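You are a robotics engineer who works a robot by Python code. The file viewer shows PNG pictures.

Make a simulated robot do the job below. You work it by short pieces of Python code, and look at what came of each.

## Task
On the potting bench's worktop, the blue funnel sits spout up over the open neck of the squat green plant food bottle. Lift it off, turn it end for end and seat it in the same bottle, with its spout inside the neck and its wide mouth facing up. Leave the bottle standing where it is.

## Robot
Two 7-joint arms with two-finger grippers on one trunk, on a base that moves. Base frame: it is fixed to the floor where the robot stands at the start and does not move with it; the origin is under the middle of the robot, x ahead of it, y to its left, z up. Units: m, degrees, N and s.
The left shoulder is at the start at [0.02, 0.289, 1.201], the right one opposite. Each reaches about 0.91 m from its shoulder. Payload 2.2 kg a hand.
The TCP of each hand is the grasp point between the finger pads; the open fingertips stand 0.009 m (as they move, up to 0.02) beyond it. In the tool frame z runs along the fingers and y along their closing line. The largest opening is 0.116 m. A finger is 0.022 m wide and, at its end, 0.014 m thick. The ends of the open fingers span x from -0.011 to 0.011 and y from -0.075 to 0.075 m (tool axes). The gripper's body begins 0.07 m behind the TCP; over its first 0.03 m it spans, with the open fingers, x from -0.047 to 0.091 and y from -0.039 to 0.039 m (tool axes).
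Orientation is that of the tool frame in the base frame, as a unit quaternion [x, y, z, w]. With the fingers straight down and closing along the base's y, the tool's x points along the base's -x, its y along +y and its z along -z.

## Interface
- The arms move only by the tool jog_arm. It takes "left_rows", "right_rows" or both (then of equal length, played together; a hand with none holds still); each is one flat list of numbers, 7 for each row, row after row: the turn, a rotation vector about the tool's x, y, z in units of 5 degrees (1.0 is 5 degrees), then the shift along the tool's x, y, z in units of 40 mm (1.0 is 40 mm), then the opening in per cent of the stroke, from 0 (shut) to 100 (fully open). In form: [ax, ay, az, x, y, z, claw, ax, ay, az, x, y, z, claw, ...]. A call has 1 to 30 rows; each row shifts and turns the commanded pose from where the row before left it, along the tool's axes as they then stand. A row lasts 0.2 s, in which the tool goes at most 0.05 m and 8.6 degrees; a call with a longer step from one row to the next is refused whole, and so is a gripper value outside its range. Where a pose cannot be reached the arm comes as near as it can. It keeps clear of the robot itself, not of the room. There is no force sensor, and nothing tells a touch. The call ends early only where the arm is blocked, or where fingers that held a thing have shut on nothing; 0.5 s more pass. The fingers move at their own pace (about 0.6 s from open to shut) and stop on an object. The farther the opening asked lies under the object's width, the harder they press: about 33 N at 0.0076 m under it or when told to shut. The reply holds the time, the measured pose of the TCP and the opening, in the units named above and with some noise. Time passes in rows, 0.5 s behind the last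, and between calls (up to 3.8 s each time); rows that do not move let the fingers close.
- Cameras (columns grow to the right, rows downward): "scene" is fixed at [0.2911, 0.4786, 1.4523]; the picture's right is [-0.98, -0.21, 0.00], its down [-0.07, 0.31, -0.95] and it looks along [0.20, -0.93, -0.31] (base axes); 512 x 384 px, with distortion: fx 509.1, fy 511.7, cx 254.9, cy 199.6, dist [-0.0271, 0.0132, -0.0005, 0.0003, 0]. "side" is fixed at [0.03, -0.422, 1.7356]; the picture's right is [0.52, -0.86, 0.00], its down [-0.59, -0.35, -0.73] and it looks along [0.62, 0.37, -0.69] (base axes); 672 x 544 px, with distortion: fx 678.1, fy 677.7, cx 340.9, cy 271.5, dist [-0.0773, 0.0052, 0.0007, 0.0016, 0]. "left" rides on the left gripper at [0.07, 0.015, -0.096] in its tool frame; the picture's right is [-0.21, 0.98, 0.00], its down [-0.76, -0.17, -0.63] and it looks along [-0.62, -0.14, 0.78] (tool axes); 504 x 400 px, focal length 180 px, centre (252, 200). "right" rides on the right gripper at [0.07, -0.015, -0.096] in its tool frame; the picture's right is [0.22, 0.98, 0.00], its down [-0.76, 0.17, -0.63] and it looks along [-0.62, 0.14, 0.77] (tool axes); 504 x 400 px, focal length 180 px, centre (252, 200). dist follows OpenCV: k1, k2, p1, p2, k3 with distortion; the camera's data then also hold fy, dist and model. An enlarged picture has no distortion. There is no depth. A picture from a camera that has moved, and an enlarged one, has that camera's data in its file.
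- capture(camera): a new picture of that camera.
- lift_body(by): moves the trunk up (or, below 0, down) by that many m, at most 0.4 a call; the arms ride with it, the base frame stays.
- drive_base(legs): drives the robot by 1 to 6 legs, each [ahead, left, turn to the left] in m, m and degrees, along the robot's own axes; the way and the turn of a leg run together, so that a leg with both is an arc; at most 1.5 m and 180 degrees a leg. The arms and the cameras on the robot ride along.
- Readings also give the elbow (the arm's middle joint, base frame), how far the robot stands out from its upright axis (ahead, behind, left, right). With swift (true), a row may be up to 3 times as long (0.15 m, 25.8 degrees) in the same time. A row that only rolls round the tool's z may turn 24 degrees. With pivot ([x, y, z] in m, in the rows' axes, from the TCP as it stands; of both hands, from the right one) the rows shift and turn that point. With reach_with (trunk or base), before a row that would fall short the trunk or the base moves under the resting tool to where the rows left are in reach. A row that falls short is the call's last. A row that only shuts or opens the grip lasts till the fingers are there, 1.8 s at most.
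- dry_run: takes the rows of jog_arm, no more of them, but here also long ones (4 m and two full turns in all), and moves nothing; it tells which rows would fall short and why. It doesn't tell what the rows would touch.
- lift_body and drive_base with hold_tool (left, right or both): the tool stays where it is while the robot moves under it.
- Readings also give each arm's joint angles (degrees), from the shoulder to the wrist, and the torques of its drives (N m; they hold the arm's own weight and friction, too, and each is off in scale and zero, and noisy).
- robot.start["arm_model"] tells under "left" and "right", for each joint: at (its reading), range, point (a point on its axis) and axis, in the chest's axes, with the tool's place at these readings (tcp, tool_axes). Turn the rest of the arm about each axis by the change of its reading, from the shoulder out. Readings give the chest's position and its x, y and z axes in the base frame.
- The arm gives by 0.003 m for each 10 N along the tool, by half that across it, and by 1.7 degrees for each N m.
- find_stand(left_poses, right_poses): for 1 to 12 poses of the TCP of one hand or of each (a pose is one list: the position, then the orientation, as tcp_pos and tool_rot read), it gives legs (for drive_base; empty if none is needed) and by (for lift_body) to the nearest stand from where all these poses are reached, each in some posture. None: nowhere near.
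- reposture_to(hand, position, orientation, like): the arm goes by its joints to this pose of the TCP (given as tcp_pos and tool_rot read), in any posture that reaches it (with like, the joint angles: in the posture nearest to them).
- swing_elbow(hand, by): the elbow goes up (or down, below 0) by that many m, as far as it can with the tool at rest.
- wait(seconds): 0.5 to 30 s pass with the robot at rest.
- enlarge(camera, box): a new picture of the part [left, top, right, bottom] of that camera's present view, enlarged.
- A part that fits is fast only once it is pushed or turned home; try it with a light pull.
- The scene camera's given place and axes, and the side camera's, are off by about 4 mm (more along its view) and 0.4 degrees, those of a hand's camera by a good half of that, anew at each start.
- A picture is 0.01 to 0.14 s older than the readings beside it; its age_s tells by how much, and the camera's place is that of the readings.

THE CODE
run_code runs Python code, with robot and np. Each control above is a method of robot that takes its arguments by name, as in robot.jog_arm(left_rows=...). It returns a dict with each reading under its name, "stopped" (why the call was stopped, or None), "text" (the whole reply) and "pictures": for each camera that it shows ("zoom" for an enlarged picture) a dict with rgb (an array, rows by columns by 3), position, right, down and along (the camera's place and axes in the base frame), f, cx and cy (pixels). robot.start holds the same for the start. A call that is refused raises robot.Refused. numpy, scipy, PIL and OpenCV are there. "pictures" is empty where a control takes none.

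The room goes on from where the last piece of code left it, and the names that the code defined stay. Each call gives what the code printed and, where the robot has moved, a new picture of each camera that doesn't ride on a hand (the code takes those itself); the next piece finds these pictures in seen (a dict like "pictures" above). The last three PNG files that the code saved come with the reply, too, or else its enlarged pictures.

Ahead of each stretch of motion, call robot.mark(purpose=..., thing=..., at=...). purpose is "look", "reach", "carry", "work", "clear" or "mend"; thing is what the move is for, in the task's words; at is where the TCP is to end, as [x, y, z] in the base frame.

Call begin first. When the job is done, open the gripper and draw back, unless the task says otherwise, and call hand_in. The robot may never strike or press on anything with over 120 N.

Request:
begin()

```text
The code runs in /workdir/runs/start0.
time: 0.0
left_tcp_pos: [0.4012, 0.0218, 1.3312]
left_tool_rot: [0.0, 1.0, 0.0, 0.0]
left_width: 0.1143
left_joint angles: [154.1, 5.2, 57.9, 81.7, -24.5, -88.0, 55.4]
left_joint torques: [13.4, 5.44, 4.45, -8.15, -0.07, 0.02, 0.05]
left_elbow: [0.1947, 0.2933, 1.5204]
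right_tcp_pos: [0.3715, -0.3683, 1.3916]
right_tool_rot: [0.001, 1.0, 0.0, -0.002]
right_width: 0.1144
right_joint angles: [169.9, 42.1, 42.4, 90.8, -39.5, -107.7, 32.3]
right_joint torques: [11.36, -8.22, 6.35, -6.02, -0.03, -0.04, 0.08]
right_elbow: [0.0925, -0.518, 1.4764]
trunk travel left (down, up): [-0.344, 0.146]
robot x, y, heading: [-0.0013, -0.0017, -0.1]
stands out: [0.455, 0.274, 0.368, 0.605]
chest position: [0.0036, -0.0033, 1.2004]
chest axes: [[1.0, 0.0, -0.0029], [0.0, 1.0, 0.0023], [0.0029, -0.0023, 1.0]]
at 0 s; pictures: scene, side
```

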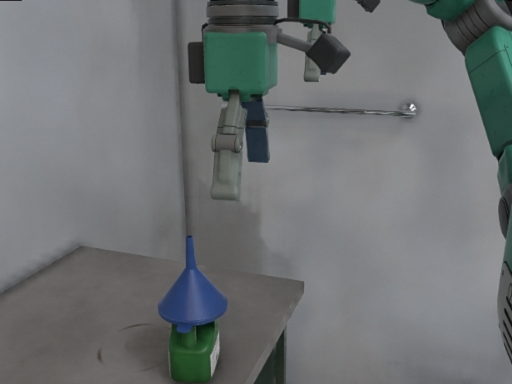

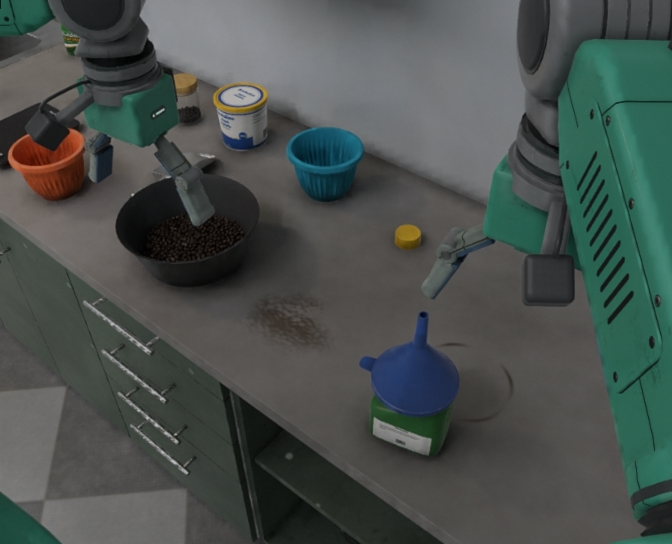

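```python
import json
s=robot.start
print(s.keys())
print(json.dumps(s['arm_model'],default=lambda x: np.array(x).tolist()))
for k,v in s['pictures'].items():
    print(k,{a:(b if a!='rgb' else b.shape) for a,b in v.items()})
z1=robot.enlarge(camera='scene',box=[130,225,260,384])
z2=robot.enlarge(camera='side',box=[330,300,490,465])
for z in (z1,z2):
    print({a:(b if a!='rgb' else b.shape) for a,b in z['pictures']['zoom'].items()})
```

```text
dict_keys(['stopped', 'text', 'time', 'left_tcp_pos', 'left_tool_rot', 'left_width', 'left_joint angles', 'left_joint torques', 'left_elbow', 'right_tcp_pos', 'right_tool_rot', 'right_width', 'right_joint angles', 'right_joint torques', 'right_elbow', 'trunk travel left (down, up)', 'robot x, y, heading', 'stands out', 'chest position', 'chest axes', 'pictures', 'arm_model'])
{"left": {"at": [154.08, 5.15, 57.93, 81.73, -24.48, -87.96, 55.38], "range": [[-66.0, 170.0], [-23.0, 147.0], [-147.0, 147.0], [2.0, 144.0], [-164.0, 164.0], [-115.0, 115.0], [-172.0, 172.0]], "point": [[0.0165, 0.2184, 0.0006], [0.0165, 0.2913, 0.0004], [0.0638, 0.3013, 0.0984], [0.19, 0.2983, 0.3219], [0.2622, 0.2165, 0.3472], [0.392, 0.0286, 0.3404], [0.3923, 0.0284, 0.2854]], "axis": [[0.0, -1.0, 0.0023], [-0.9007, 0.001, 0.4345], [-0.4327, -0.0918, -0.8968], [0.7425, 0.5278, -0.4123], [-0.5682, 0.8224, 0.0295], [-0.8228, -0.5684, -0.002], [-0.0051, 0.0039, 1.0]], "slides": [false, false, false, false, false, false, false], "tcp": [0.3931, 0.0278, 0.1328], "tool_axes": [[-1.0, -0.0003, -0.0051], [-0.0003, 1.0, -0.0039], [0.0051, -0.0039, -1.0]]}, "right": {"at": [169.91, 42.06, 42.36, 90.84, -39.48, -107.66, 32.32], "range": [[-66.0, 170.0], [-23.0, 147.0], [-147.0, 147.0], [2.0, 144.0], [-164.0, 164.0], [-115.0, 115.0], [-172.0, 172.0]], "point": [[0.0165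, -0.2129, 0.0016], [0.0165, -0.2859, 0.0017], [0.0305, -0.3588, 0.0818], [0.0883, -0.5134, 0.2784], [0.179, -0.4792, 0.3343], [0.3627, -0.3625, 0.404], [0.3629, -0.3626, 0.349]], "axis": [[0.0, -1.0, 0.0023], [0.985, -0.0004, -0.1723], [0.1279, -0.6683, 0.7328], [-0.5784, 0.55, 0.6025], [0.8037, 0.5107, 0.3054], [0.5353, -0.8447, 0.0038], [0.0038, -0.0021, -1.0]], "slides": [false, false, false, false, false, false, false], "tcp": [0.3635, -0.363, 0.1964], "tool_axes": [[-1.0, -0.0007, -0.0038], [-0.0007, 1.0, -0.0021], [0.0038, -0.0021, -1.0]]}}
scene {'position': array([0.2911, 0.4786, 1.4523]), 'right': array([-0.978 , -0.2085,  0.    ]), 'down': array([-0.0655,  0.3072, -0.9494]), 'along': array([ 0.198 , -0.9285, -0.3141]), 'f': 509.1, 'cx': 254.9, 'cy': 199.6, 'fy': 511.7, 'dist': array([-0.0271,  0.0132, -0.0005,  0.0003,  0.    ]), 'model': 'radial', 'age_s': 0.052, 'rgb': (384, 512, 3)}
right {'position': array([ 0.3015, -0.3837,  1.4867]), 'right': array([-0.2164,  0.9763,  0.0039]), 'down': array([0.7574, 0.1653, 0.6316]), 'along': array([ 0.616 ,  0.1397, -0.7752]), 'f': 180.1, 'cx': 252.0, 'cy': 200.0, 'age_s': 0.052, 'rgb': (400, 504, 3)}
left {'position': array([0.3317, 0.0368, 1.4255]), 'right': array([0.2131, 0.9771, 0.0018]), 'down': array([ 0.7569, -0.1662,  0.632 ]), 'along': array([ 0.6178, -0.1332, -0.775 ]), 'f': 180.1, 'cx': 252.0, 'cy': 200.0, 'age_s': 0.049, 'rgb': (400, 504, 3)}
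side {'position': array([ 0.03  , -0.422 ,  1.7356]), 'right': array([ 0.516 , -0.8566,  0.    ]), 'down': array([-0.5886, -0.3546, -0.7265]), 'along': array([ 0.6223,  0.3749, -0.6872]), 'f': 678.1, 'cx': 340.9, 'cy': 271.5, 'fy': 677.7, 'dist': array([-0.0773,  0.0052,  0.0007,  0.0016,  0.    ]), 'model': 'radial', 'age_s': 0.035, 'rgb': (544, 672, 3)}
{'position': array([0.2911, 0.4786, 1.4523]), 'right': array([-0.978 , -0.2085,  0.    ]), 'down': array([-0.0655,  0.3072, -0.9494]), 'along': array([ 0.198 , -0.9285, -0.3141]), 'f': 1227.5, 'cx': 401.2, 'cy': -61.0, 'age_s': 0.052, 'rgb': (384, 512, 3)}
{'position': array([ 0.03  , -0.422 ,  1.7356]), 'right': array([ 0.516 , -0.8566,  0.    ]), 'down': array([-0.5886, -0.3546, -0.7265]), 'along': array([ 0.6223,  0.3749, -0.6872]), 'f': 2212.6, 'cx': 108.7, 'cy': -93.2, 'age_s': 0.035, 'rgb': (544, 672, 3)}
at 0 s; pictures: 002_zoom.png, 003_zoom.png
```

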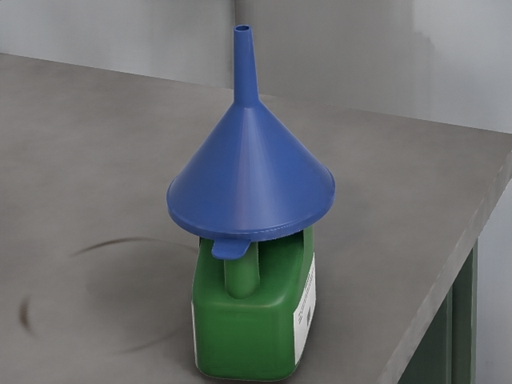

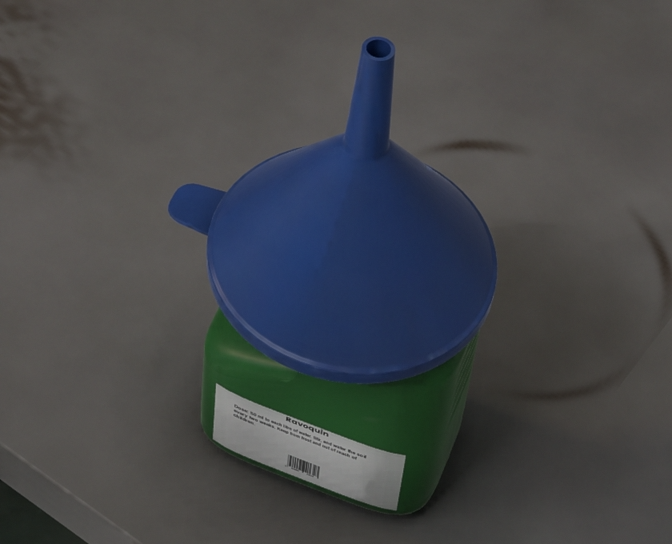

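```python
from PIL import Image
import cv2
def sv(name,p,scale=1):
    im=Image.fromarray(p['rgb'] if isinstance(p,dict) else p)
    if scale!=1: im=im.resize((int(im.width*scale),int(im.height*scale)),Image.LANCZOS)
    im.save(name)
cl=robot.capture(camera='left')['pictures']['left']
cr=robot.capture(camera='right')['pictures']['right']
sv('l.png',cl,2); sv('r.png',cr,2)
Z1=z1['pictures']['zoom'];Z2=z2['pictures']['zoom']
def ray(p,u,v):
    f=p['f'];fy=p.get('fy',f)
    if 'dist' in p:
        K=np.array([[f,0,p['cx']],[0,fy,p['cy']],[0,0,1]])
        x,y=cv2.undistortPoints(np.array([[[u,v]]],float),K,np.array(p['dist'])).ravel()
    else:
        x=(u-p['cx'])/f;y=(v-p['cy'])/fy
    d=np.array(p['along'])+x*np.array(p['right'])+y*np.array(p['down'])
    return np.array(p['position']),d/np.linalg.norm(d)
def tri(*rs):
    A=np.zeros((3,3));b=np.zeros(3)
    for o,d in rs:
        M=np.eye(3)-np.outer(d,d);A+=M;b+=M@o
    X=np.linalg.solve(A,b)
    return X,[np.linalg.norm(np.cross(X-o,d)) for o,d in rs]
def proj(p,X):
    X=np.atleast_2d(X)-np.array(p['position'])
    z=X@np.array(p['along']);x=X@np.array(p['right'])/z;y=X@np.array(p['down'])/z
    if 'dist' in p:
        k1,k2,p1,p2,k3=p['dist'];r2=x*x+y*y;k=1+k1*r2+k2*r2**2+k3*r2**3
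        x,y=x*k+2*p1*x*y+p2*(r2+2*x*x),y*k+p1*(r2+2*y*y)+2*p2*x*y
    return np.c_[p['cx']+p['f']*x,p['cy']+p.get('fy',p['f'])*y]
def onz(p,u,v,z):
    o,d=ray(p,u,v);return o+d*(z-o[2])/d[2]
print('tip',tri(ray(Z1,242.5,28),ray(Z2,378,47)))
print('tab',tri(ray(Z1,228,255),ray(Z2,175,198)))
print('spoutbase',tri(ray(Z1,246.5,102),ray(Z2,367,147)))
```

```text
tip (array([ 0.54744413, -0.22330948,  1.14762034]), [np.float64(0.001522707805149976), np.float64(0.0015227078051499923)])
tab (array([ 0.53604971, -0.14805249,  1.02629127]), [np.float64(0.001332568278197122), np.float64(0.0013325682781969294)])
spoutbase (array([ 0.54688022, -0.22413468,  1.09388403]), [np.float64(0.0010416680572168573), np.float64(0.0010416680572167202)])
at 0 s; pictures: l.png, r.png
```

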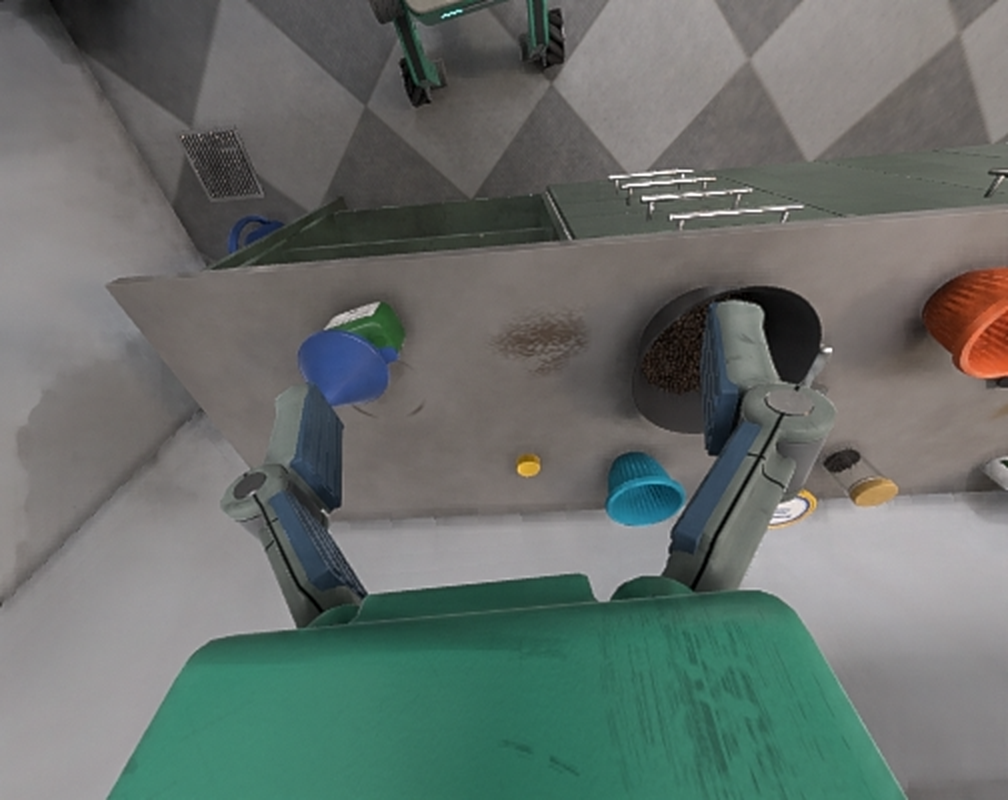

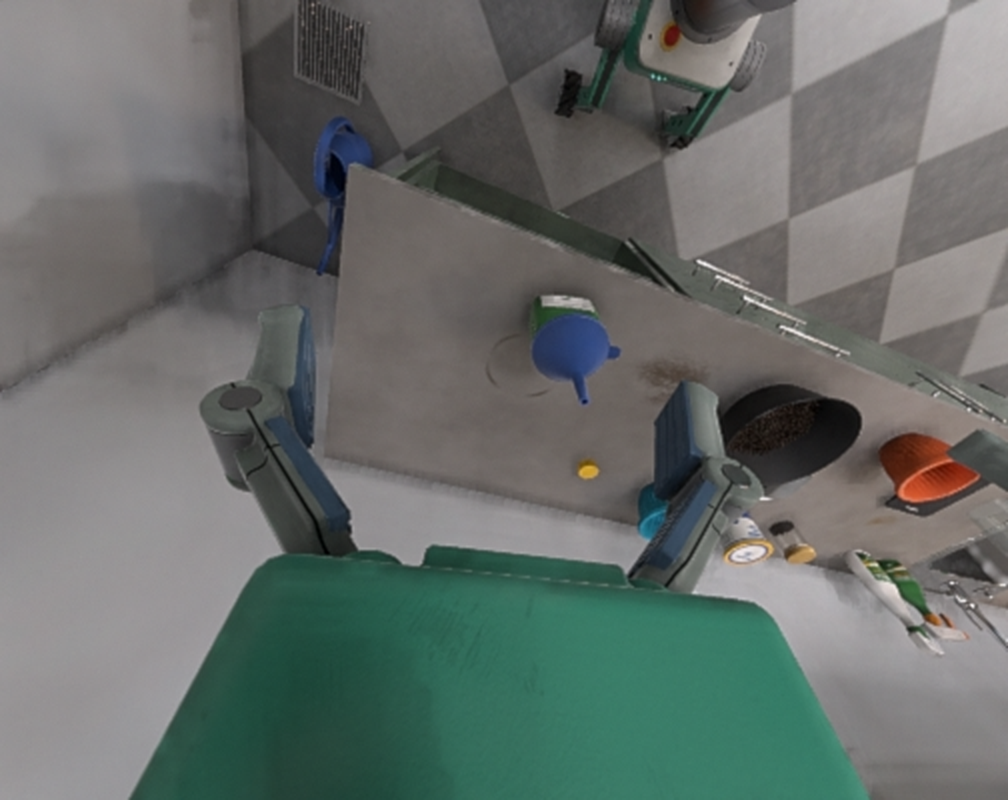

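```python
A1=robot.enlarge(camera='scene',box=[150,285,236,350])['pictures']['zoom']
A2=robot.enlarge(camera='scene',box=[150,228,236,293])['pictures']['zoom']
A3=robot.enlarge(camera='left',box=[135,140,219,207])['pictures']['zoom']
sv('a1.png',A1,2);sv('a2.png',A2,2);sv('a3.png',A3,2)
```

```text
at 0 s; pictures: a1.png, a2.png, a3.png
```

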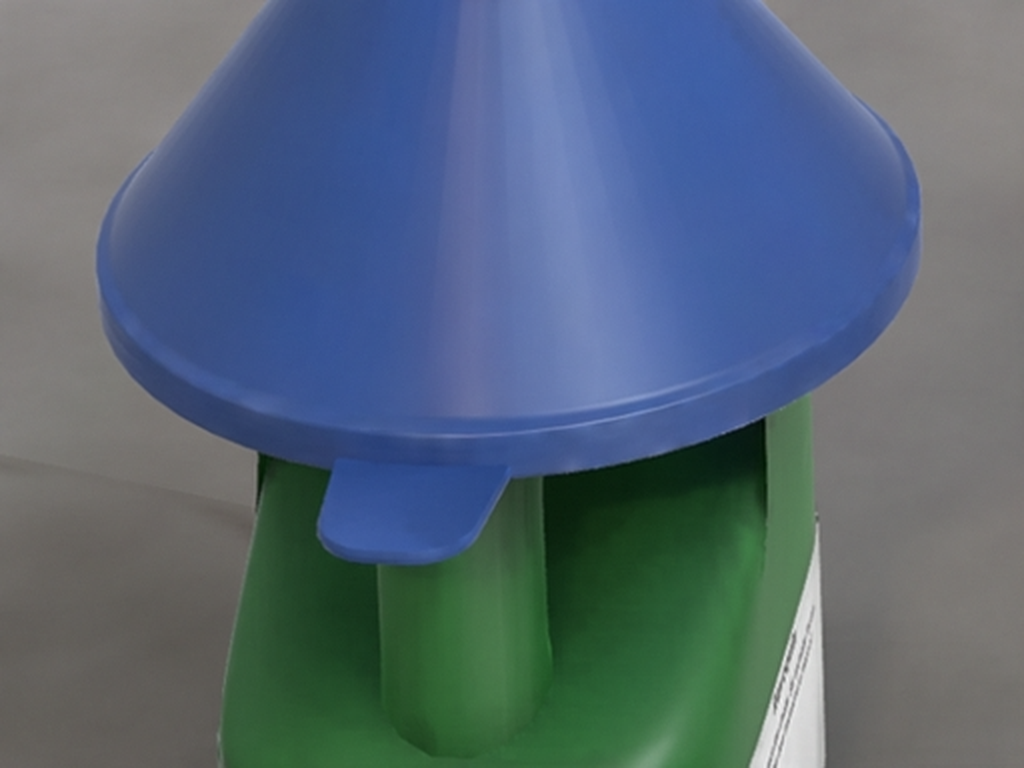

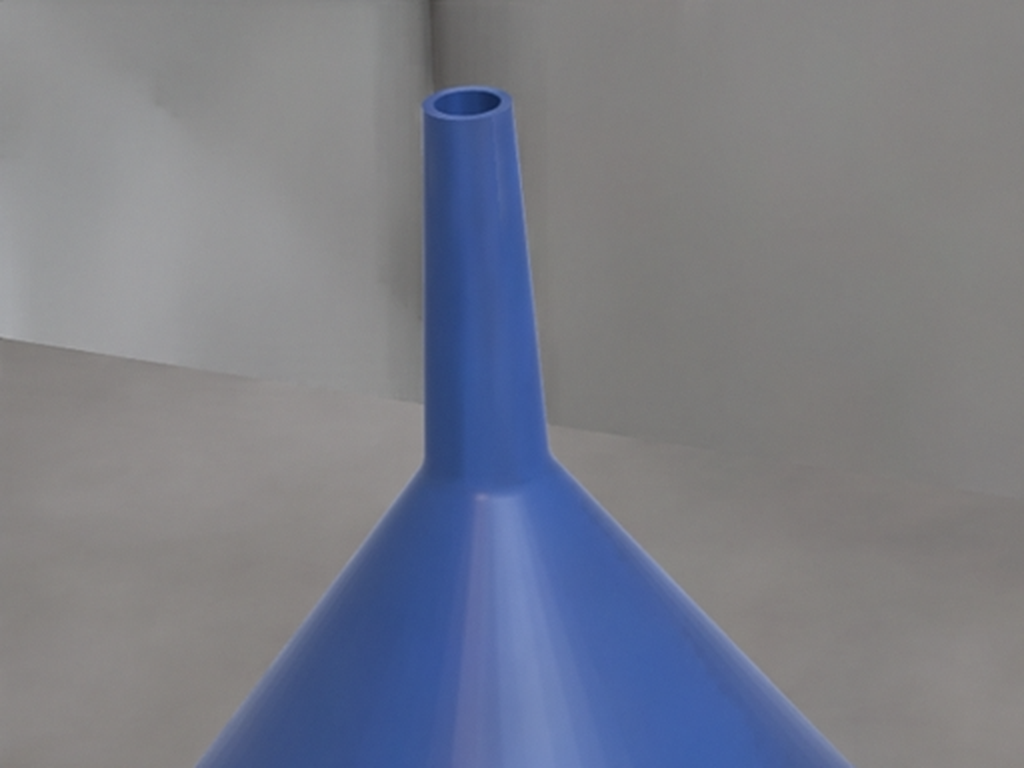

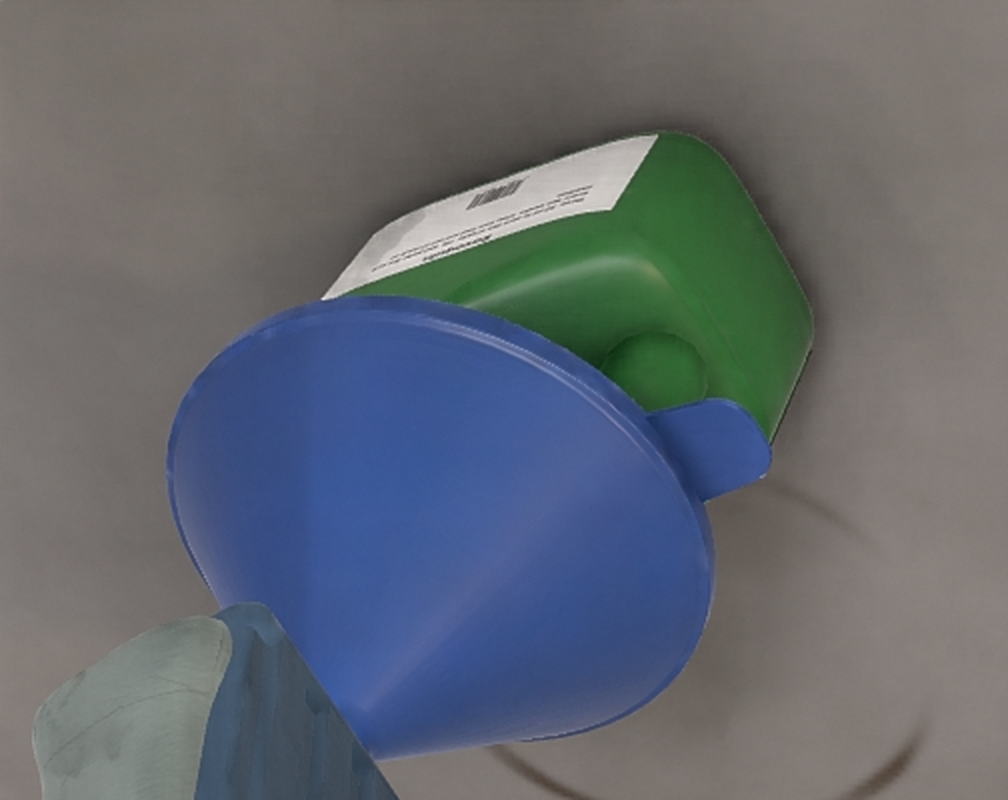

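```python
B1=robot.enlarge(camera='side',box=[340,305,480,420])['pictures']['zoom']
B2=robot.enlarge(camera='right',box=[245,140,329,207])['pictures']['zoom']
B3=robot.enlarge(camera='side',box=[352,192,464,283])['pictures']['zoom']
sv('b1.png',B1,1.5);sv('b2.png',B2,2);sv('b3.png',B3,1)
```

```text
at 0 s; pictures: b1.png, b2.png, b3.png
```

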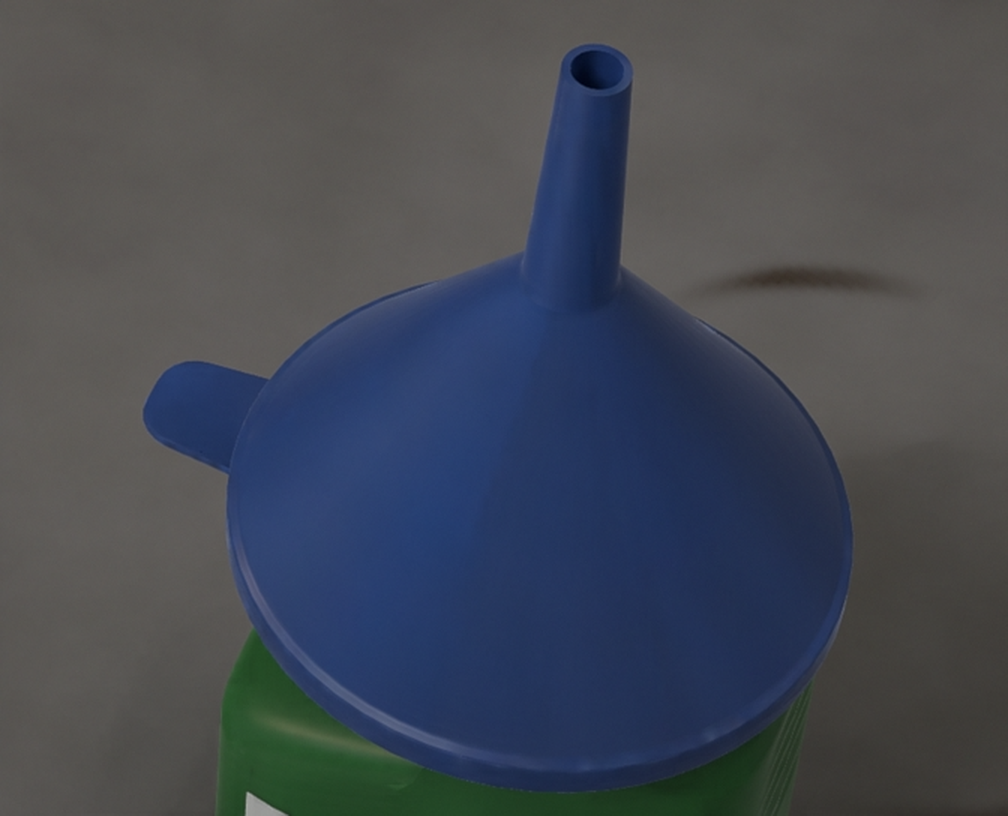

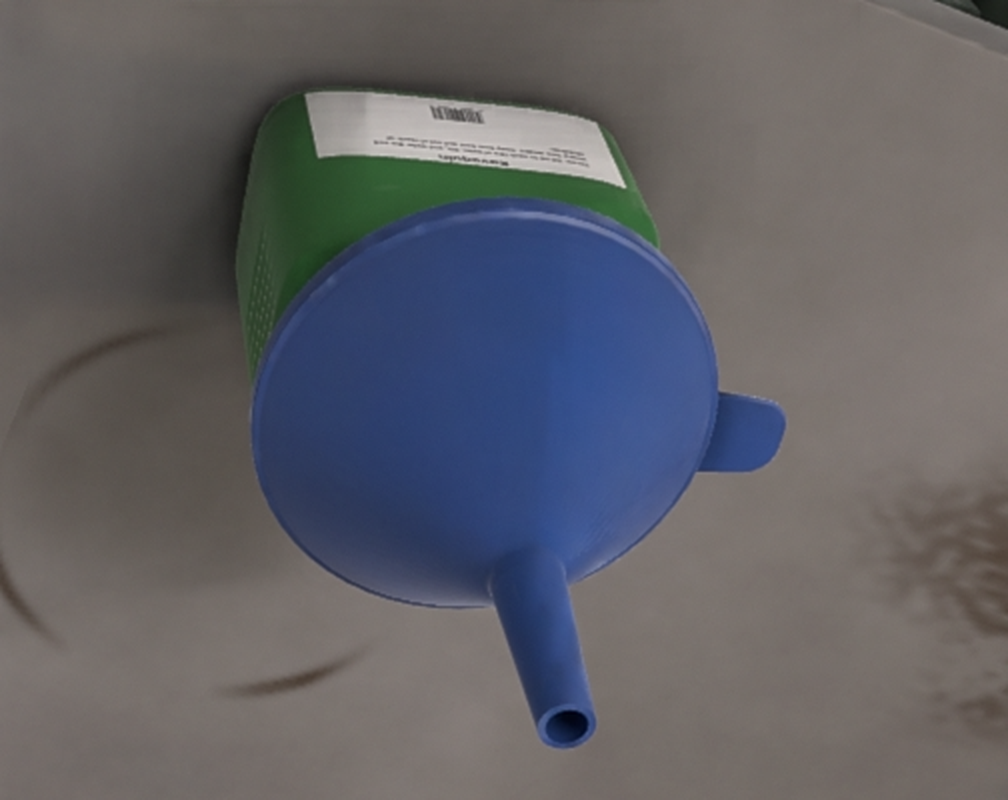

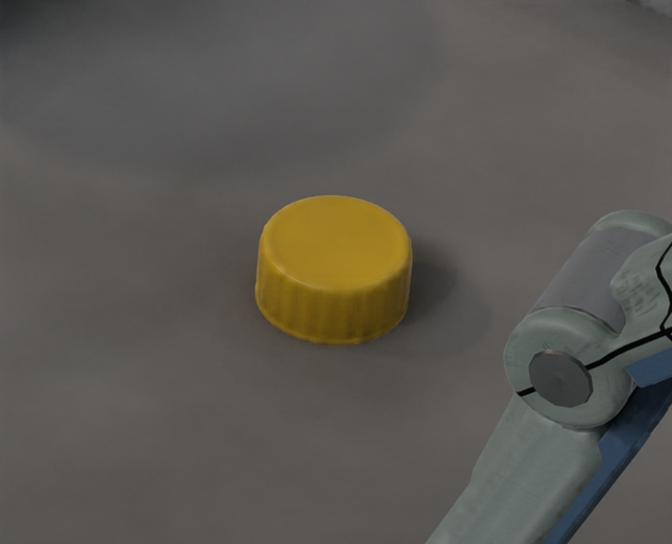

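```python
def R_(p,u,v,s): return ray(p,(u+.5)/s-.5,(v+.5)/s-.5)
np.set_printoptions(precision=4,suppress=True)
print('tip',tri(R_(A2,467.5,102,2),R_(B1,597,70,1.5),R_(B2,566,726,2)))
print('tab end',tri(R_(A1,385,549,2),R_(B1,155,385,1.5),R_(B2,779,444,2),R_(A3,757,424,2)))
print('tab root near(-x)',tri(R_(A1,511,467,2),R_(A3,648,415,2),R_(B2,718,392,2),R_(B1,229,468,1.5)))
print('handle foot',tri(R_(A1,455,756,2),R_(A3,695,345,2)))
print('label top +y',tri(R_(A3,611,210,2),R_(B2,626,188,2),R_(Z2,216,383,1)))
print('label bot +y',tri(R_(A3,658,135,2),R_(B2,598,124,2),R_(Z2,213,439,1)))
print('label top -y',tri(R_(B2,317,157,2),R_(Z2,405,455,1)))
print('label bot -y',tri(R_(B2,305,94,2),R_(Z2,397,511,1)))
print('cap',tri(R_(B3,336,242,1),R_(cl,528,467,2),R_(cr,588,471,2)))
X,_=tri(R_(B3,336,242,1),R_(cl,528,467,2),R_(cr,588,471,2))
print('cap d',155/B3['f']*((X-B3['position'])@B3['along']))
# silhouette fit
def bluemask(p):
    a=p['rgb'].astype(int)
    m=((a[...,2]-a[...,0]>22)&(a[...,2]-a[...,1]>14)).astype(np.uint8)
    n,l,st,_=cv2.connectedComponentsWithStats(m)
    k=1+np.argmax(st[1:,4]);return (l==k).astype(np.uint8)
from scipy.spatial.transform import Rotation as Rot
from scipy.optimize import least_squares
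from scipy.spatial import ConvexHull
th=np.linspace(0,2*np.pi,90,endpoint=False)
def circ(c,ax,r):
    a=np.cross(ax,[0.3,1,0.1]);a/=np.linalg.norm(a);b=np.cross(ax,a)
    return c+r*(np.outer(np.cos(th),a)+np.outer(np.sin(th),b))
def sd_hull(P,Q):
    h=ConvexHull(P);return (Q@h.equations[:,:2].T+h.equations[:,2]).max(1)
def fun_sd(p,Q,tip,ax,sh):
    r0,r1,L1,R,L2,L3=sh  # ax points from tip to mouth
    c0=circ(tip,ax,r0);c1=circ(tip+ax*L1,ax,r1);c2=circ(tip+ax*L2,ax,R-0.001);c2b=circ(tip+ax*L2,ax,R);c3=circ(tip+ax*L3,ax,R)
    return np.minimum.reduce([sd_hull(proj(p,np.r_[a,b]),Q) for a,b in((c0,c1),(c1,c2),(c2b,c3))])
def contour(p):
    m=bluemask(p);c=max(cv2.findContours(m,cv2.RETR_EXTERNAL,cv2.CHAIN_APPROX_NONE)[0],key=len)[:,0].astype(float)
    H,W=m.shape
    return c[(c[:,0]>1)&(c[:,1]>1)&(c[:,0]<W-2)&(c[:,1]<H-2)][::2]
views=[Z1,B1,B2,A3];Qs=[contour(p) for p in views]
Qs[3]=Qs[3][~((Qs[3][:,1]>295)&(Qs[3][:,0]<210))]
def res(x):
    ax=np.array([x[3],x[4],-1]);ax/=np.linalg.norm(ax);out=[]
    for i,(p,Q) in enumerate(zip(views,Qs)):
        k=np.linalg.norm(x[:3]-p['position'])/p['f']*1000
        out.append(fun_sd(p,Q+x[11+2*i:13+2*i]/k,x[:3],ax,x[5:11])*k+0.5*k)
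    out.append(x[11:]*0.3)
    return np.concatenate(out)
x0=np.r_[0.547,-0.223,1.148,0,0,0.0057,0.008,0.052,0.056,0.115,0.122,np.zeros(8)]
r=least_squares(res,x0,loss='cauchy',f_scale=0.4,x_scale=np.r_[np.ones(3)*1e-3,0.01,0.01,np.ones(6)*1e-3,np.ones(8)])
print(r.x,np.median(abs(r.fun)))
F0=r.x.copy()
```

```text
tip (array([ 0.5493, -0.2252,  1.1472]), [np.float64(0.002660721476322602), np.float64(0.0017894593835926073), np.float64(0.003203397383181346)])
tab end (array([ 0.5402, -0.1488,  1.0258]), [np.float64(0.003712953857630484), np.float64(0.00271947484117185), np.float64(0.004256960890463862), np.float64(0.0012016773530075324)])
tab root near(-x) (array([ 0.5306, -0.1701,  1.0261]), [np.float64(0.003897628831443248), np.float64(0.002890264049574301), np.float64(0.002963132057694582), np.float64(0.0025675716534801344)])
handle foot (array([ 0.5432, -0.1808,  0.9715]), [np.float64(0.0022536254885811196), np.float64(0.002253625488581316)])
label top +y (array([ 0.5111, -0.1884,  0.9624]), [np.float64(0.001761104621932598), np.float64(0.0024827675110244076), np.float64(0.004143291647628775)])
label bot +y (array([ 0.5111, -0.1883,  0.9214]), [np.float64(0.001706175367871745), np.float64(0.0025207298493326222), np.float64(0.004121994072228551)])
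label top -y (array([ 0.5356, -0.2635,  0.9315]), [np.float64(0.0012269582289958089), np.float64(0.0012269582289957885)])
label bot -y (array([ 0.5355, -0.2636,  0.8887]), [np.float64(0.0007953814519249639), np.float64(0.0007953814519250955)])
cap (array([ 0.9144, -0.0381,  0.9285]), [np.float64(0.004047234471697012), np.float64(0.0006902624073442687), np.float64(0.0034278832569759423)])
cap d 0.047944481936431034
[ 0.5496 -0.2271  1.1467 -0.0114 -0.0009  0.0058  0.0084  0.0529  0.0574
  0.1185  0.1249 -1.7914 -1.2655  3.7596  1.9012 -0.4417 -4.147  -0.3257
 -4.1186] 0.16705884600508242
at 0 s; pictures: none, as the robot has not moved
```

```python
from scipy.spatial.transform import Slerp
S0=s['pictures']['side']
print('bowl rim centre',tri(ray(S0,187,219),R_(cr,790,428,2),R_(cl,728,362,2)))
# tab direction, per view, on the tab's plane
for p,sc,end,i in((B1,1.5,(155,385),1),(B2,2,(779,444),2),(A3,2,(762,432),3)):
    k=np.linalg.norm(F0[:3]-p['position'])/p['f']*1000;off=F0[11+2*i:13+2*i]/k
    e=onz(p,end[0]/sc+off[0],end[1]/sc+off[1],1.0243)
    c=F0[:3]+np.array([F0[3],F0[4],-1])*0.1225
    d=e-c;print(e,np.hypot(*d[:2]),np.degrees(np.arctan2(d[1],d[0])))
def rows_from(p0,R0,poses,claws):
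    out=[];p,R=np.array(p0),R0
    for (q,Q),c in zip(poses,claws):
        out+=list(np.degrees((R.inv()*Q).as_rotvec())/5)+list(R.inv().apply(q-p)/0.04)+[c]
        p,R=q,Q
    return [float(v) for v in out]
def frame(z,y):
    z=np.array(z,float);z/=np.linalg.norm(z);y=np.array(y,float);y-=z*(y@z);y/=np.linalg.norm(y)
    return Rot.from_matrix(np.c_[np.cross(y,z),y,z])
p0=np.array(s['left_tcp_pos']);R0=Rot.from_quat(s['left_tool_rot'])
a=np.radians(97);tdir=np.array([np.cos(a),np.sin(a),0])
Rg=frame(-tdir,[0,0,-1]);ctr=np.array([0.5482,-0.2265,1.024])
pg=ctr+tdir*(0.0574+0.003+0.02);pre=pg+tdir*0.045
for sgn in(1,-1):
    up=pg+[0,0,0.16]
    poses=[(pre,Rg),(pg,Rg),(up,Rg),(up,Rg*Rot.from_rotvec([0,0,sgn*np.pi/2])),(up+[0,0,0.05],Rg*Rot.from_rotvec([0,0,sgn*np.pi])),(pg+[0,0,0.10],Rg*Rot.from_rotvec([0,0,sgn*np.pi]))]
    print(sgn,'camera side at mid roll',poses[3][1].apply([1,0,0]))
    try:
        d=robot.dry_run(left_rows=rows_from(p0,R0,poses,[30]*6));print(d)
    except robot.Refused as e: print('ref',e)
```

```text
bowl rim centre (array([0.6817, 0.2948, 0.9722]), [np.float64(0.011015669706353776), np.float64(0.019541152781412566), np.float64(0.008778758587446185)])
[ 0.5401 -0.1507  1.0243] 0.07695369964134406 96.04664150896959
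[ 0.5401 -0.152   1.0243] 0.07568459383717999 96.19965551716474
[ 0.5392 -0.1488  1.0243] 0.07899510646254333 96.58374590413956
1 camera side at mid roll [-0. -0. -1.]
{'stopped': None, 'text': 'every row is in reach', 'every row is in reach': '', 'pictures': {}}
-1 camera side at mid roll [-0. -0.  1.]
{'stopped': None, 'text': 'every row is in reach', 'every row is in reach': '', 'pictures': {}}
at 0 s; pictures: scene, side
```

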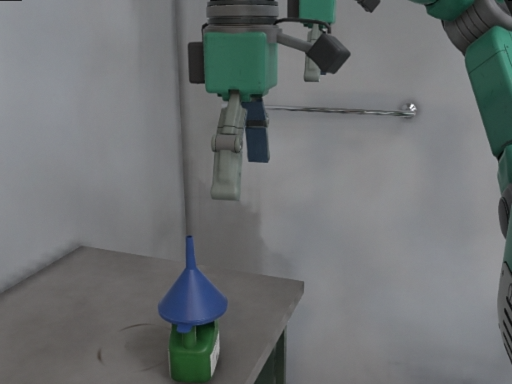

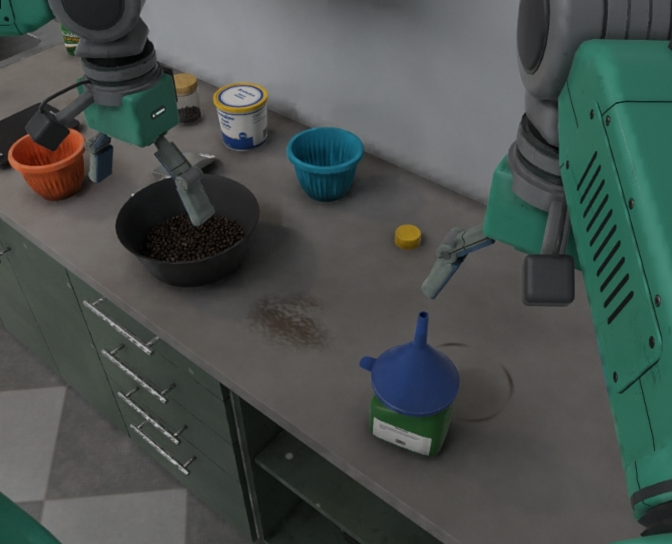

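```python
M=s['arm_model']['left'];CP=np.array(s['chest position']);CA=np.array(s['chest axes']).T
def fk(q):
    R=np.eye(3);t=np.zeros(3);pts=[]
    for i in range(7):
        pt=np.array(M['point'][i]);ax=np.array(M['axis'][i])
        pts.append(R@pt+t)
        Ri=Rot.from_rotvec(ax/np.linalg.norm(ax)*np.radians(q[i]-M['at'][i])).as_matrix()
        t=R@(pt-Ri@pt)+t;R=R@Ri
    return CP+CA@(R@np.array(M['tcp'])+t),Rot.from_matrix(CA@R@np.array(M['tool_axes']).T),CP+np.array(pts)@CA.T
def ik(q,p,R):
    q=np.array(q,float)
    for it in range(30):
        a,A,_=fk(q);e=np.r_[p-a,(R*A.inv()).as_rotvec()]
        if np.linalg.norm(e)<1e-5:break
        J=np.zeros((6,7))
        for i in range(7):
            d=q.copy();d[i]+=0.01;b,B,_=fk(d);J[:,i]=np.r_[b-a,(B*A.inv()).as_rotvec()]/0.01
        q+=np.linalg.pinv(J)@e
    return q
a=np.radians(96.3);tdir=np.array([np.cos(a),np.sin(a),0])
Rg=frame(-tdir,[0,0,-1]);ctr=np.array([0.5482,-0.2270,1.025])
pg=ctr+tdir*(0.0574+0.003+0.02);pre=pg+tdir*0.04
def ease(t): return t*t*(3-2*t)
def bez(P,t):
    P=[np.array(x,float) for x in P]
    while len(P)>1:P=[(1-t)*a+t*b for a,b in zip(P[:-1],P[1:])]
    return P[0]
N=19
sl=Slerp([0,1],Rot.concatenate([R0,Rg]))
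poses=[(bez([p0,p0+[0.06,-0.02,-0.10],pre+tdir*0.06+[0,0,0.01],pre],ease(i/N)),sl(ease(min(1,i/(N-1))))) for i in range(1,N+1)]
claws=[100-72*min(1,i/12) for i in range(1,N+1)]
q=np.array(s['left_joint angles'])
for i,(p,R) in enumerate(poses):
    q=ik(q,p,R)
    if i%3==0: print(np.round(q),fk(q)[2][3],fk(q)[2][5])
rows=rows_from(p0,R0,poses,claws)
rr=np.array(rows).reshape(-1,7);print(np.linalg.norm(rr[:,:3],axis=1).max()*5,np.linalg.norm(rr[:,3:6],axis=1).max()*.04)
print(robot.dry_run(left_rows=rows)['text'],pre)
```

```text
[153.   5.  58.  81. -25. -87.  55.] [0.1991 0.293  1.5199] [0.4024 0.0242 1.5364]
[150.  10.  58.  88. -25. -74.  55.] [0.2177 0.325  1.5065] [0.4194 0.0546 1.4971]
[140.  18.  57.  98. -26. -49.  53.] [0.262  0.3737 1.4616] [0.4492 0.0999 1.3993]
[119.  25.  61. 102. -28. -24.  41.] [0.3265 0.4143 1.3553] [0.4804 0.1308 1.2562]
[ 88.  27.  80.  96. -29. -16.  21.] [0.3568 0.4287 1.1827] [0.5021 0.1306 1.1201]
[ 65.  23.  99.  88. -28. -20.   5.] [0.3379 0.3998 1.0601] [0.5107 0.1106 1.0406]
[ 61.  20. 103.  86. -28. -21.   1.] [0.332  0.3841 1.0372] [0.5122 0.099  1.025 ]
7.483493651286452 0.03449633160732644
every row is in reach [ 0.535  -0.1073  1.025 ]
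at 0 s; pictures: scene, side
```

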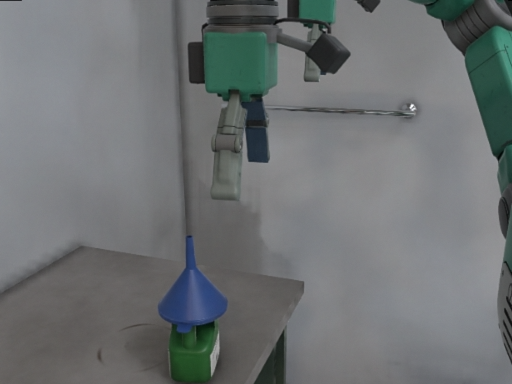

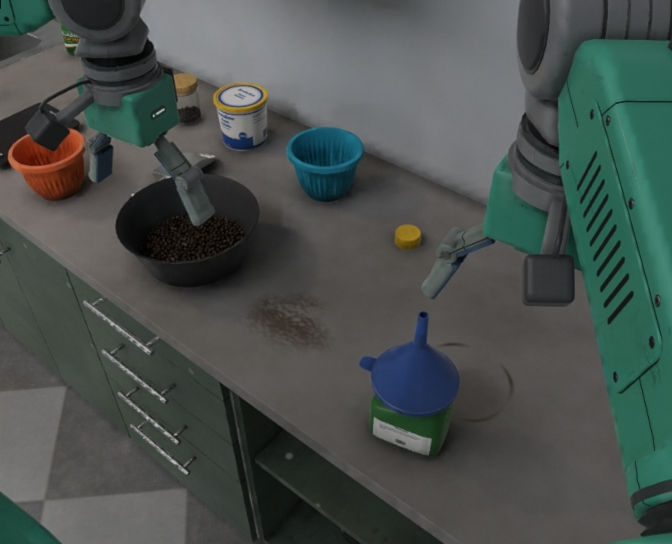

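```python
print(robot.dry_run(left_rows=rows_from(p0,R0,[(np.array([1.4,0.3,1.2]),frame([1,0,0],[0,1,0]))],[100]))['text'])
```

```text
left hand would fall short: row 1 (row 1: the arm is stretched; short by 0.659 m and 57.0 degrees; no clear posture reaches the last pose from here; it does with the base 0.6 m ahead and 0.0 to the left; with reach_with the robot looks for a place from which the rows are in reach)
at 0 s; pictures: scene, side
```

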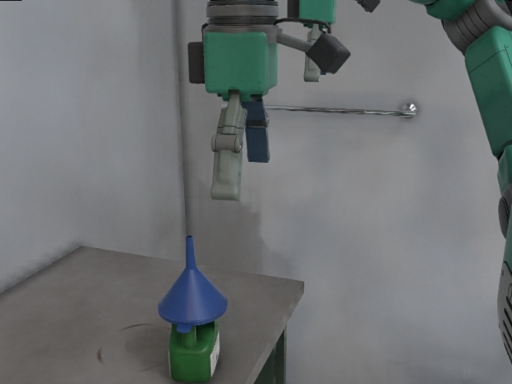

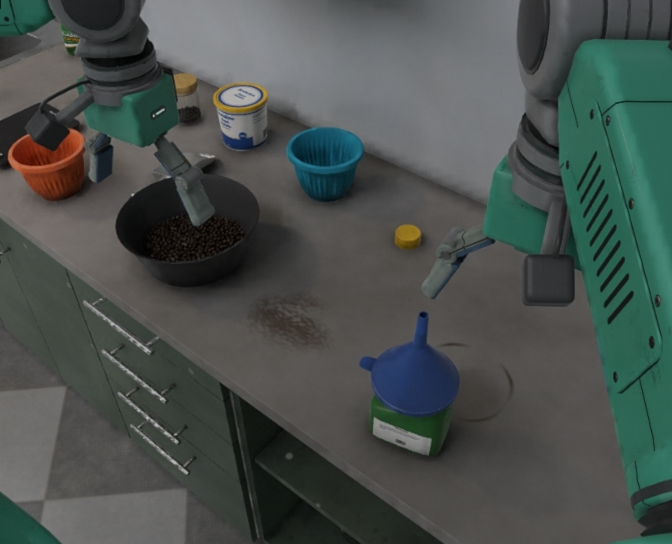

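```python
robot.mark(purpose='reach',thing='blue funnel',at=[float(v) for v in pre])
r1=robot.jog_arm(left_rows=rows);print(r1['text'])
cmd=(pre.copy(),Rg)
L1=robot.capture(camera='left')['pictures']['left']
C1=robot.enlarge(camera='side',box=[270,290,480,460])['pictures']['zoom']
C2=robot.enlarge(camera='left',box=[150,90,330,233])['pictures']['zoom']
sv('l.png',L1,2);sv('c1.png',C1,1.5);sv('c2.png',C2,2)
```

```text
time: 5.0
left_tcp_pos: [0.5319, -0.1057, 1.0259]
left_tool_rot: [-0.036, 0.706, -0.706, 0.04]
left_width: 0.0306
left_joint angles: [61.2, 20.9, 103.2, 87.5, -28.5, -20.6, 1.4]
left_joint torques: [19.88, -1.25, 10.04, 4.21, 0.46, -0.01, 0.05]
left_elbow: [0.3342, 0.3897, 1.0393]
right_tcp_pos: [0.3716, -0.3683, 1.3915]
right_tool_rot: [0.001, 1.0, 0.001, -0.003]
right_width: 0.1144
right_joint angles: [170.0, 42.2, 42.3, 90.8, -39.4, -107.8, 32.3]
right_joint torques: [11.63, -8.72, 6.1, -5.51, -0.06, -0.07, 0.04]
right_elbow: [0.0918, -0.518, 1.4744]
left joints allow a turn about the tool's z of: [200.0, -240.0]
trunk travel left (down, up): [-0.344, 0.146]
robot x, y, heading: [-0.0013, -0.0017, -0.1]
stands out: [0.571, 0.274, 0.462, 0.604]
chest position: [0.0048, -0.002, 1.1986]
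chest axes: [[1.0, 0.0, -0.0036], [0.0, 1.0, 0.0017], [0.0036, -0.0017, 1.0]]
at 5 s; pictures: scene, side, l.png, c1.png, c2.png
```

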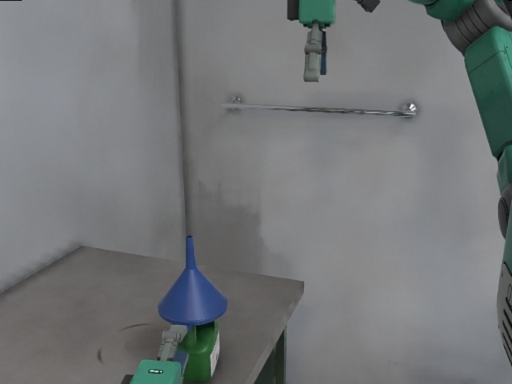

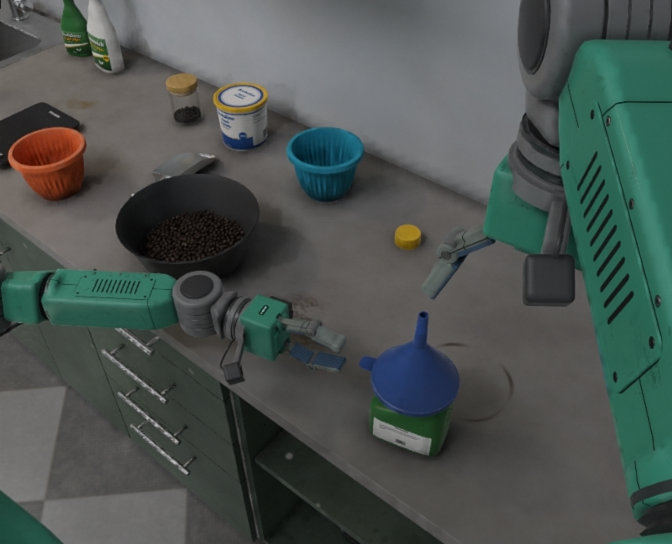

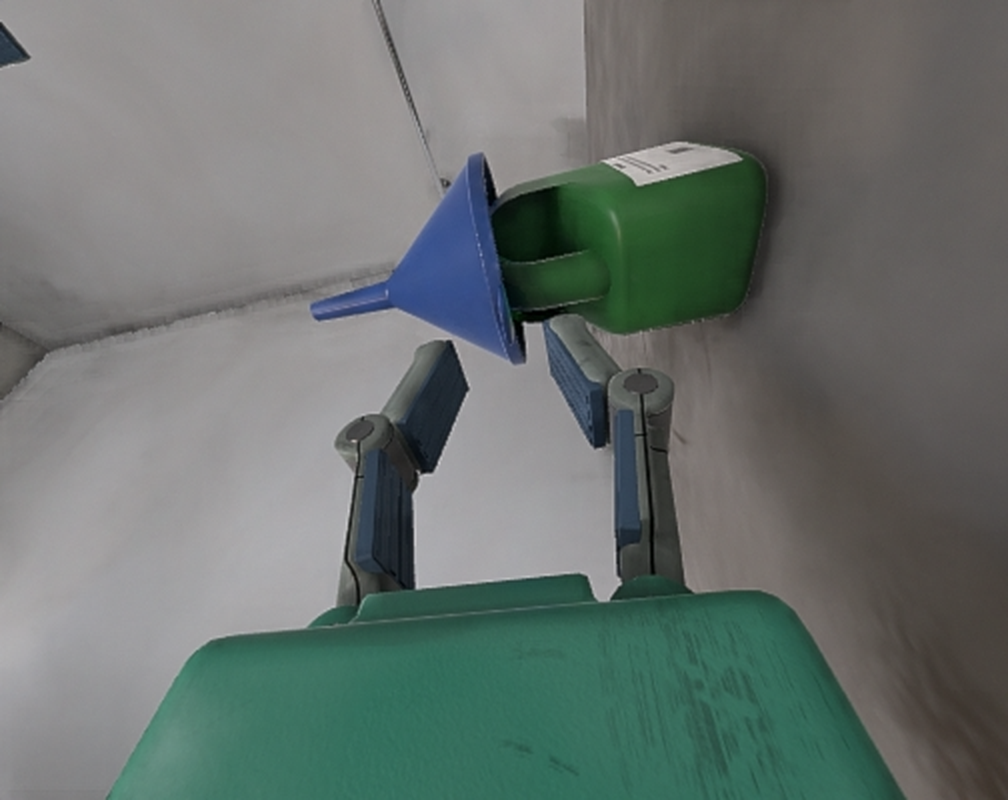

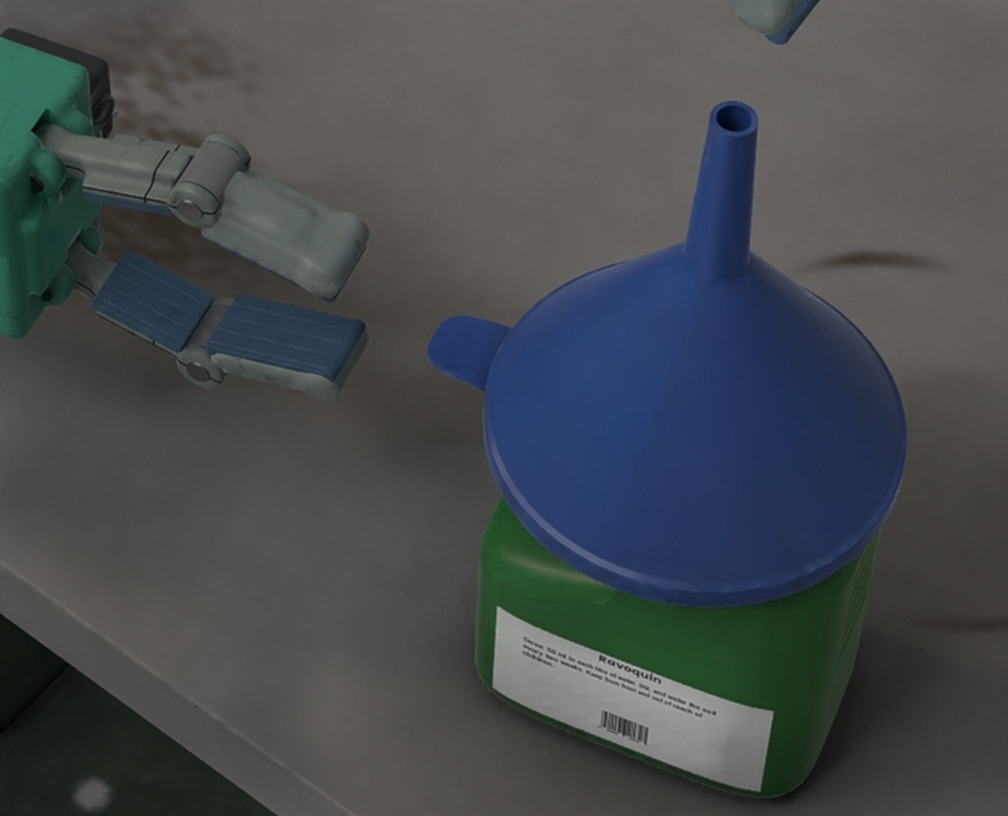

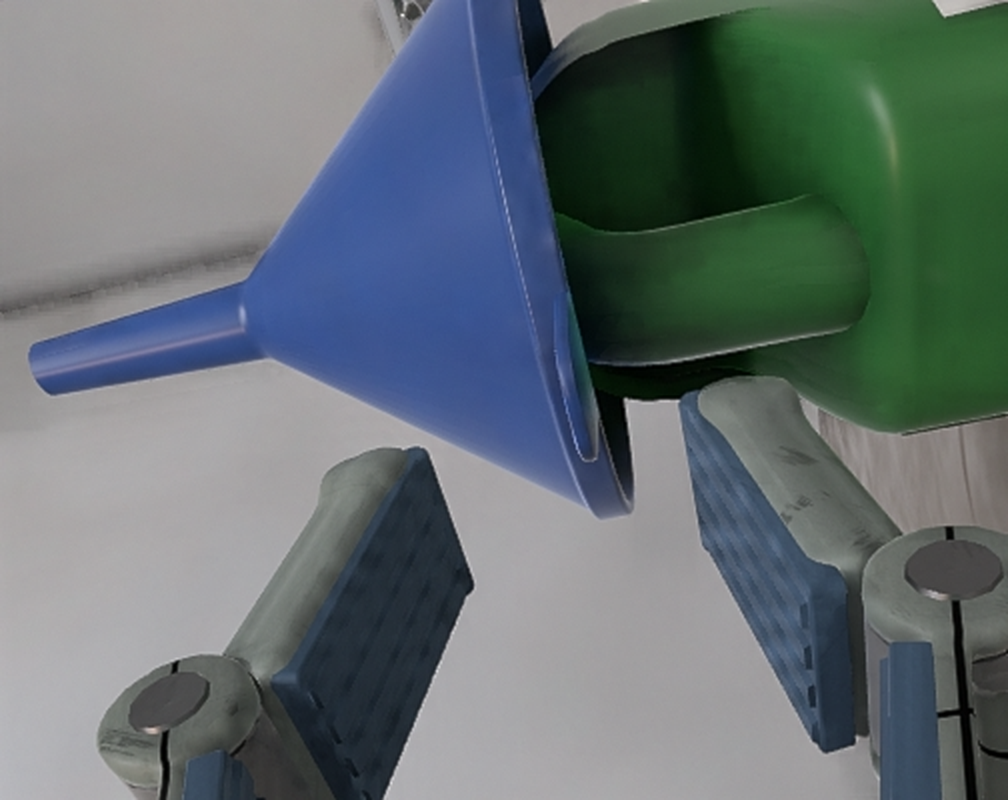

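```python
def pose(r): return np.array(r['left_tcp_pos']),Rot.from_quat(r['left_tool_rot'])
P,R=pose(r1)
def tool_ray(rr,P,R): return R.inv().apply(rr[0]-P),R.inv().apply(rr[1])
def onx(rr,x):
    o,d=rr;return o+d*(x-o[0])/d[0]
print('cam in tool',R.inv().apply(C2['position']-P),R.inv().apply(C2['along']),R.inv().apply(C2['right']))
for n,uv,x in(('up tip near',(424,449),.011),('up tip far',(474,588),-.011),('up base near',(297,692),.011),('lo tip near',(680,400),.011),('lo tip far',(704,546),-.011),('lo base near',(812,585),.011),('lo base far',(822,750),-.011)):
    print(n,onx(tool_ray(R_(C2,*uv,2),P,R),x))
for n,a,b in(('lo tip near',(680,400),(332,376)),('lo tip far',(704,546),(364,321)),('lo base near',(812,585),(209,347)),('lo base far',(822,750),(238,295)),('tip',(38,369),(734,119)),('tab root near',(558,293),(484,388))):
    X,e=tri(R_(C2,*a,2),R_(C1,*b,1.5));print(n,X,R.inv().apply(X-P),np.array(e))
D1=robot.enlarge(camera='left',box=[210,125,294,192])['pictures']['zoom']
D2=robot.enlarge(camera='right',box=[275,145,375,224])['pictures']['zoom']
D3=robot.enlarge(camera='scene',box=[135,300,231,372])['pictures']['zoom']
sv('d1.png',D1,2);sv('d2.png',D2,2);sv('d3.png',D3,2)
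```

```text
cam in tool [ 0.0687  0.0159 -0.0964] [-0.6182 -0.135   0.7743] [-0.2128  0.9771  0.0004]
up tip near [ 0.011  -0.0155  0.0135]
up tip far [-0.011  -0.0152  0.0131]
up base near [ 0.011  -0.0228 -0.0285]
lo tip near [0.011  0.0165 0.0132]
lo tip far [-0.011   0.0165  0.0135]
lo base near [ 0.011   0.0251 -0.0255]
lo base far [-0.011   0.0247 -0.0251]
lo tip near [ 0.523  -0.122   1.0088] [0.0107 0.017  0.0152] [0.0008 0.0008]
lo tip far [ 0.5449 -0.1195  1.0089] [-0.0114  0.017   0.0151] [0.0008 0.0008]
lo base near [ 0.519  -0.0826  1.0004] [ 0.0105  0.0255 -0.0243] [0.0004 0.0004]
lo base far [ 0.5395 -0.0795  1.0009] [-0.0102  0.025  -0.0253] [0.0005 0.0005]
tip [ 0.5481 -0.2231  1.1501] [-0.0042 -0.1242  0.1185] [0.0015 0.0015]
tab root near [ 0.5296 -0.1674  1.0252] [0.0089 0.0007 0.0611] [0.0003 0.0003]
at 5 s; pictures: d1.png, d2.png, d3.png
```

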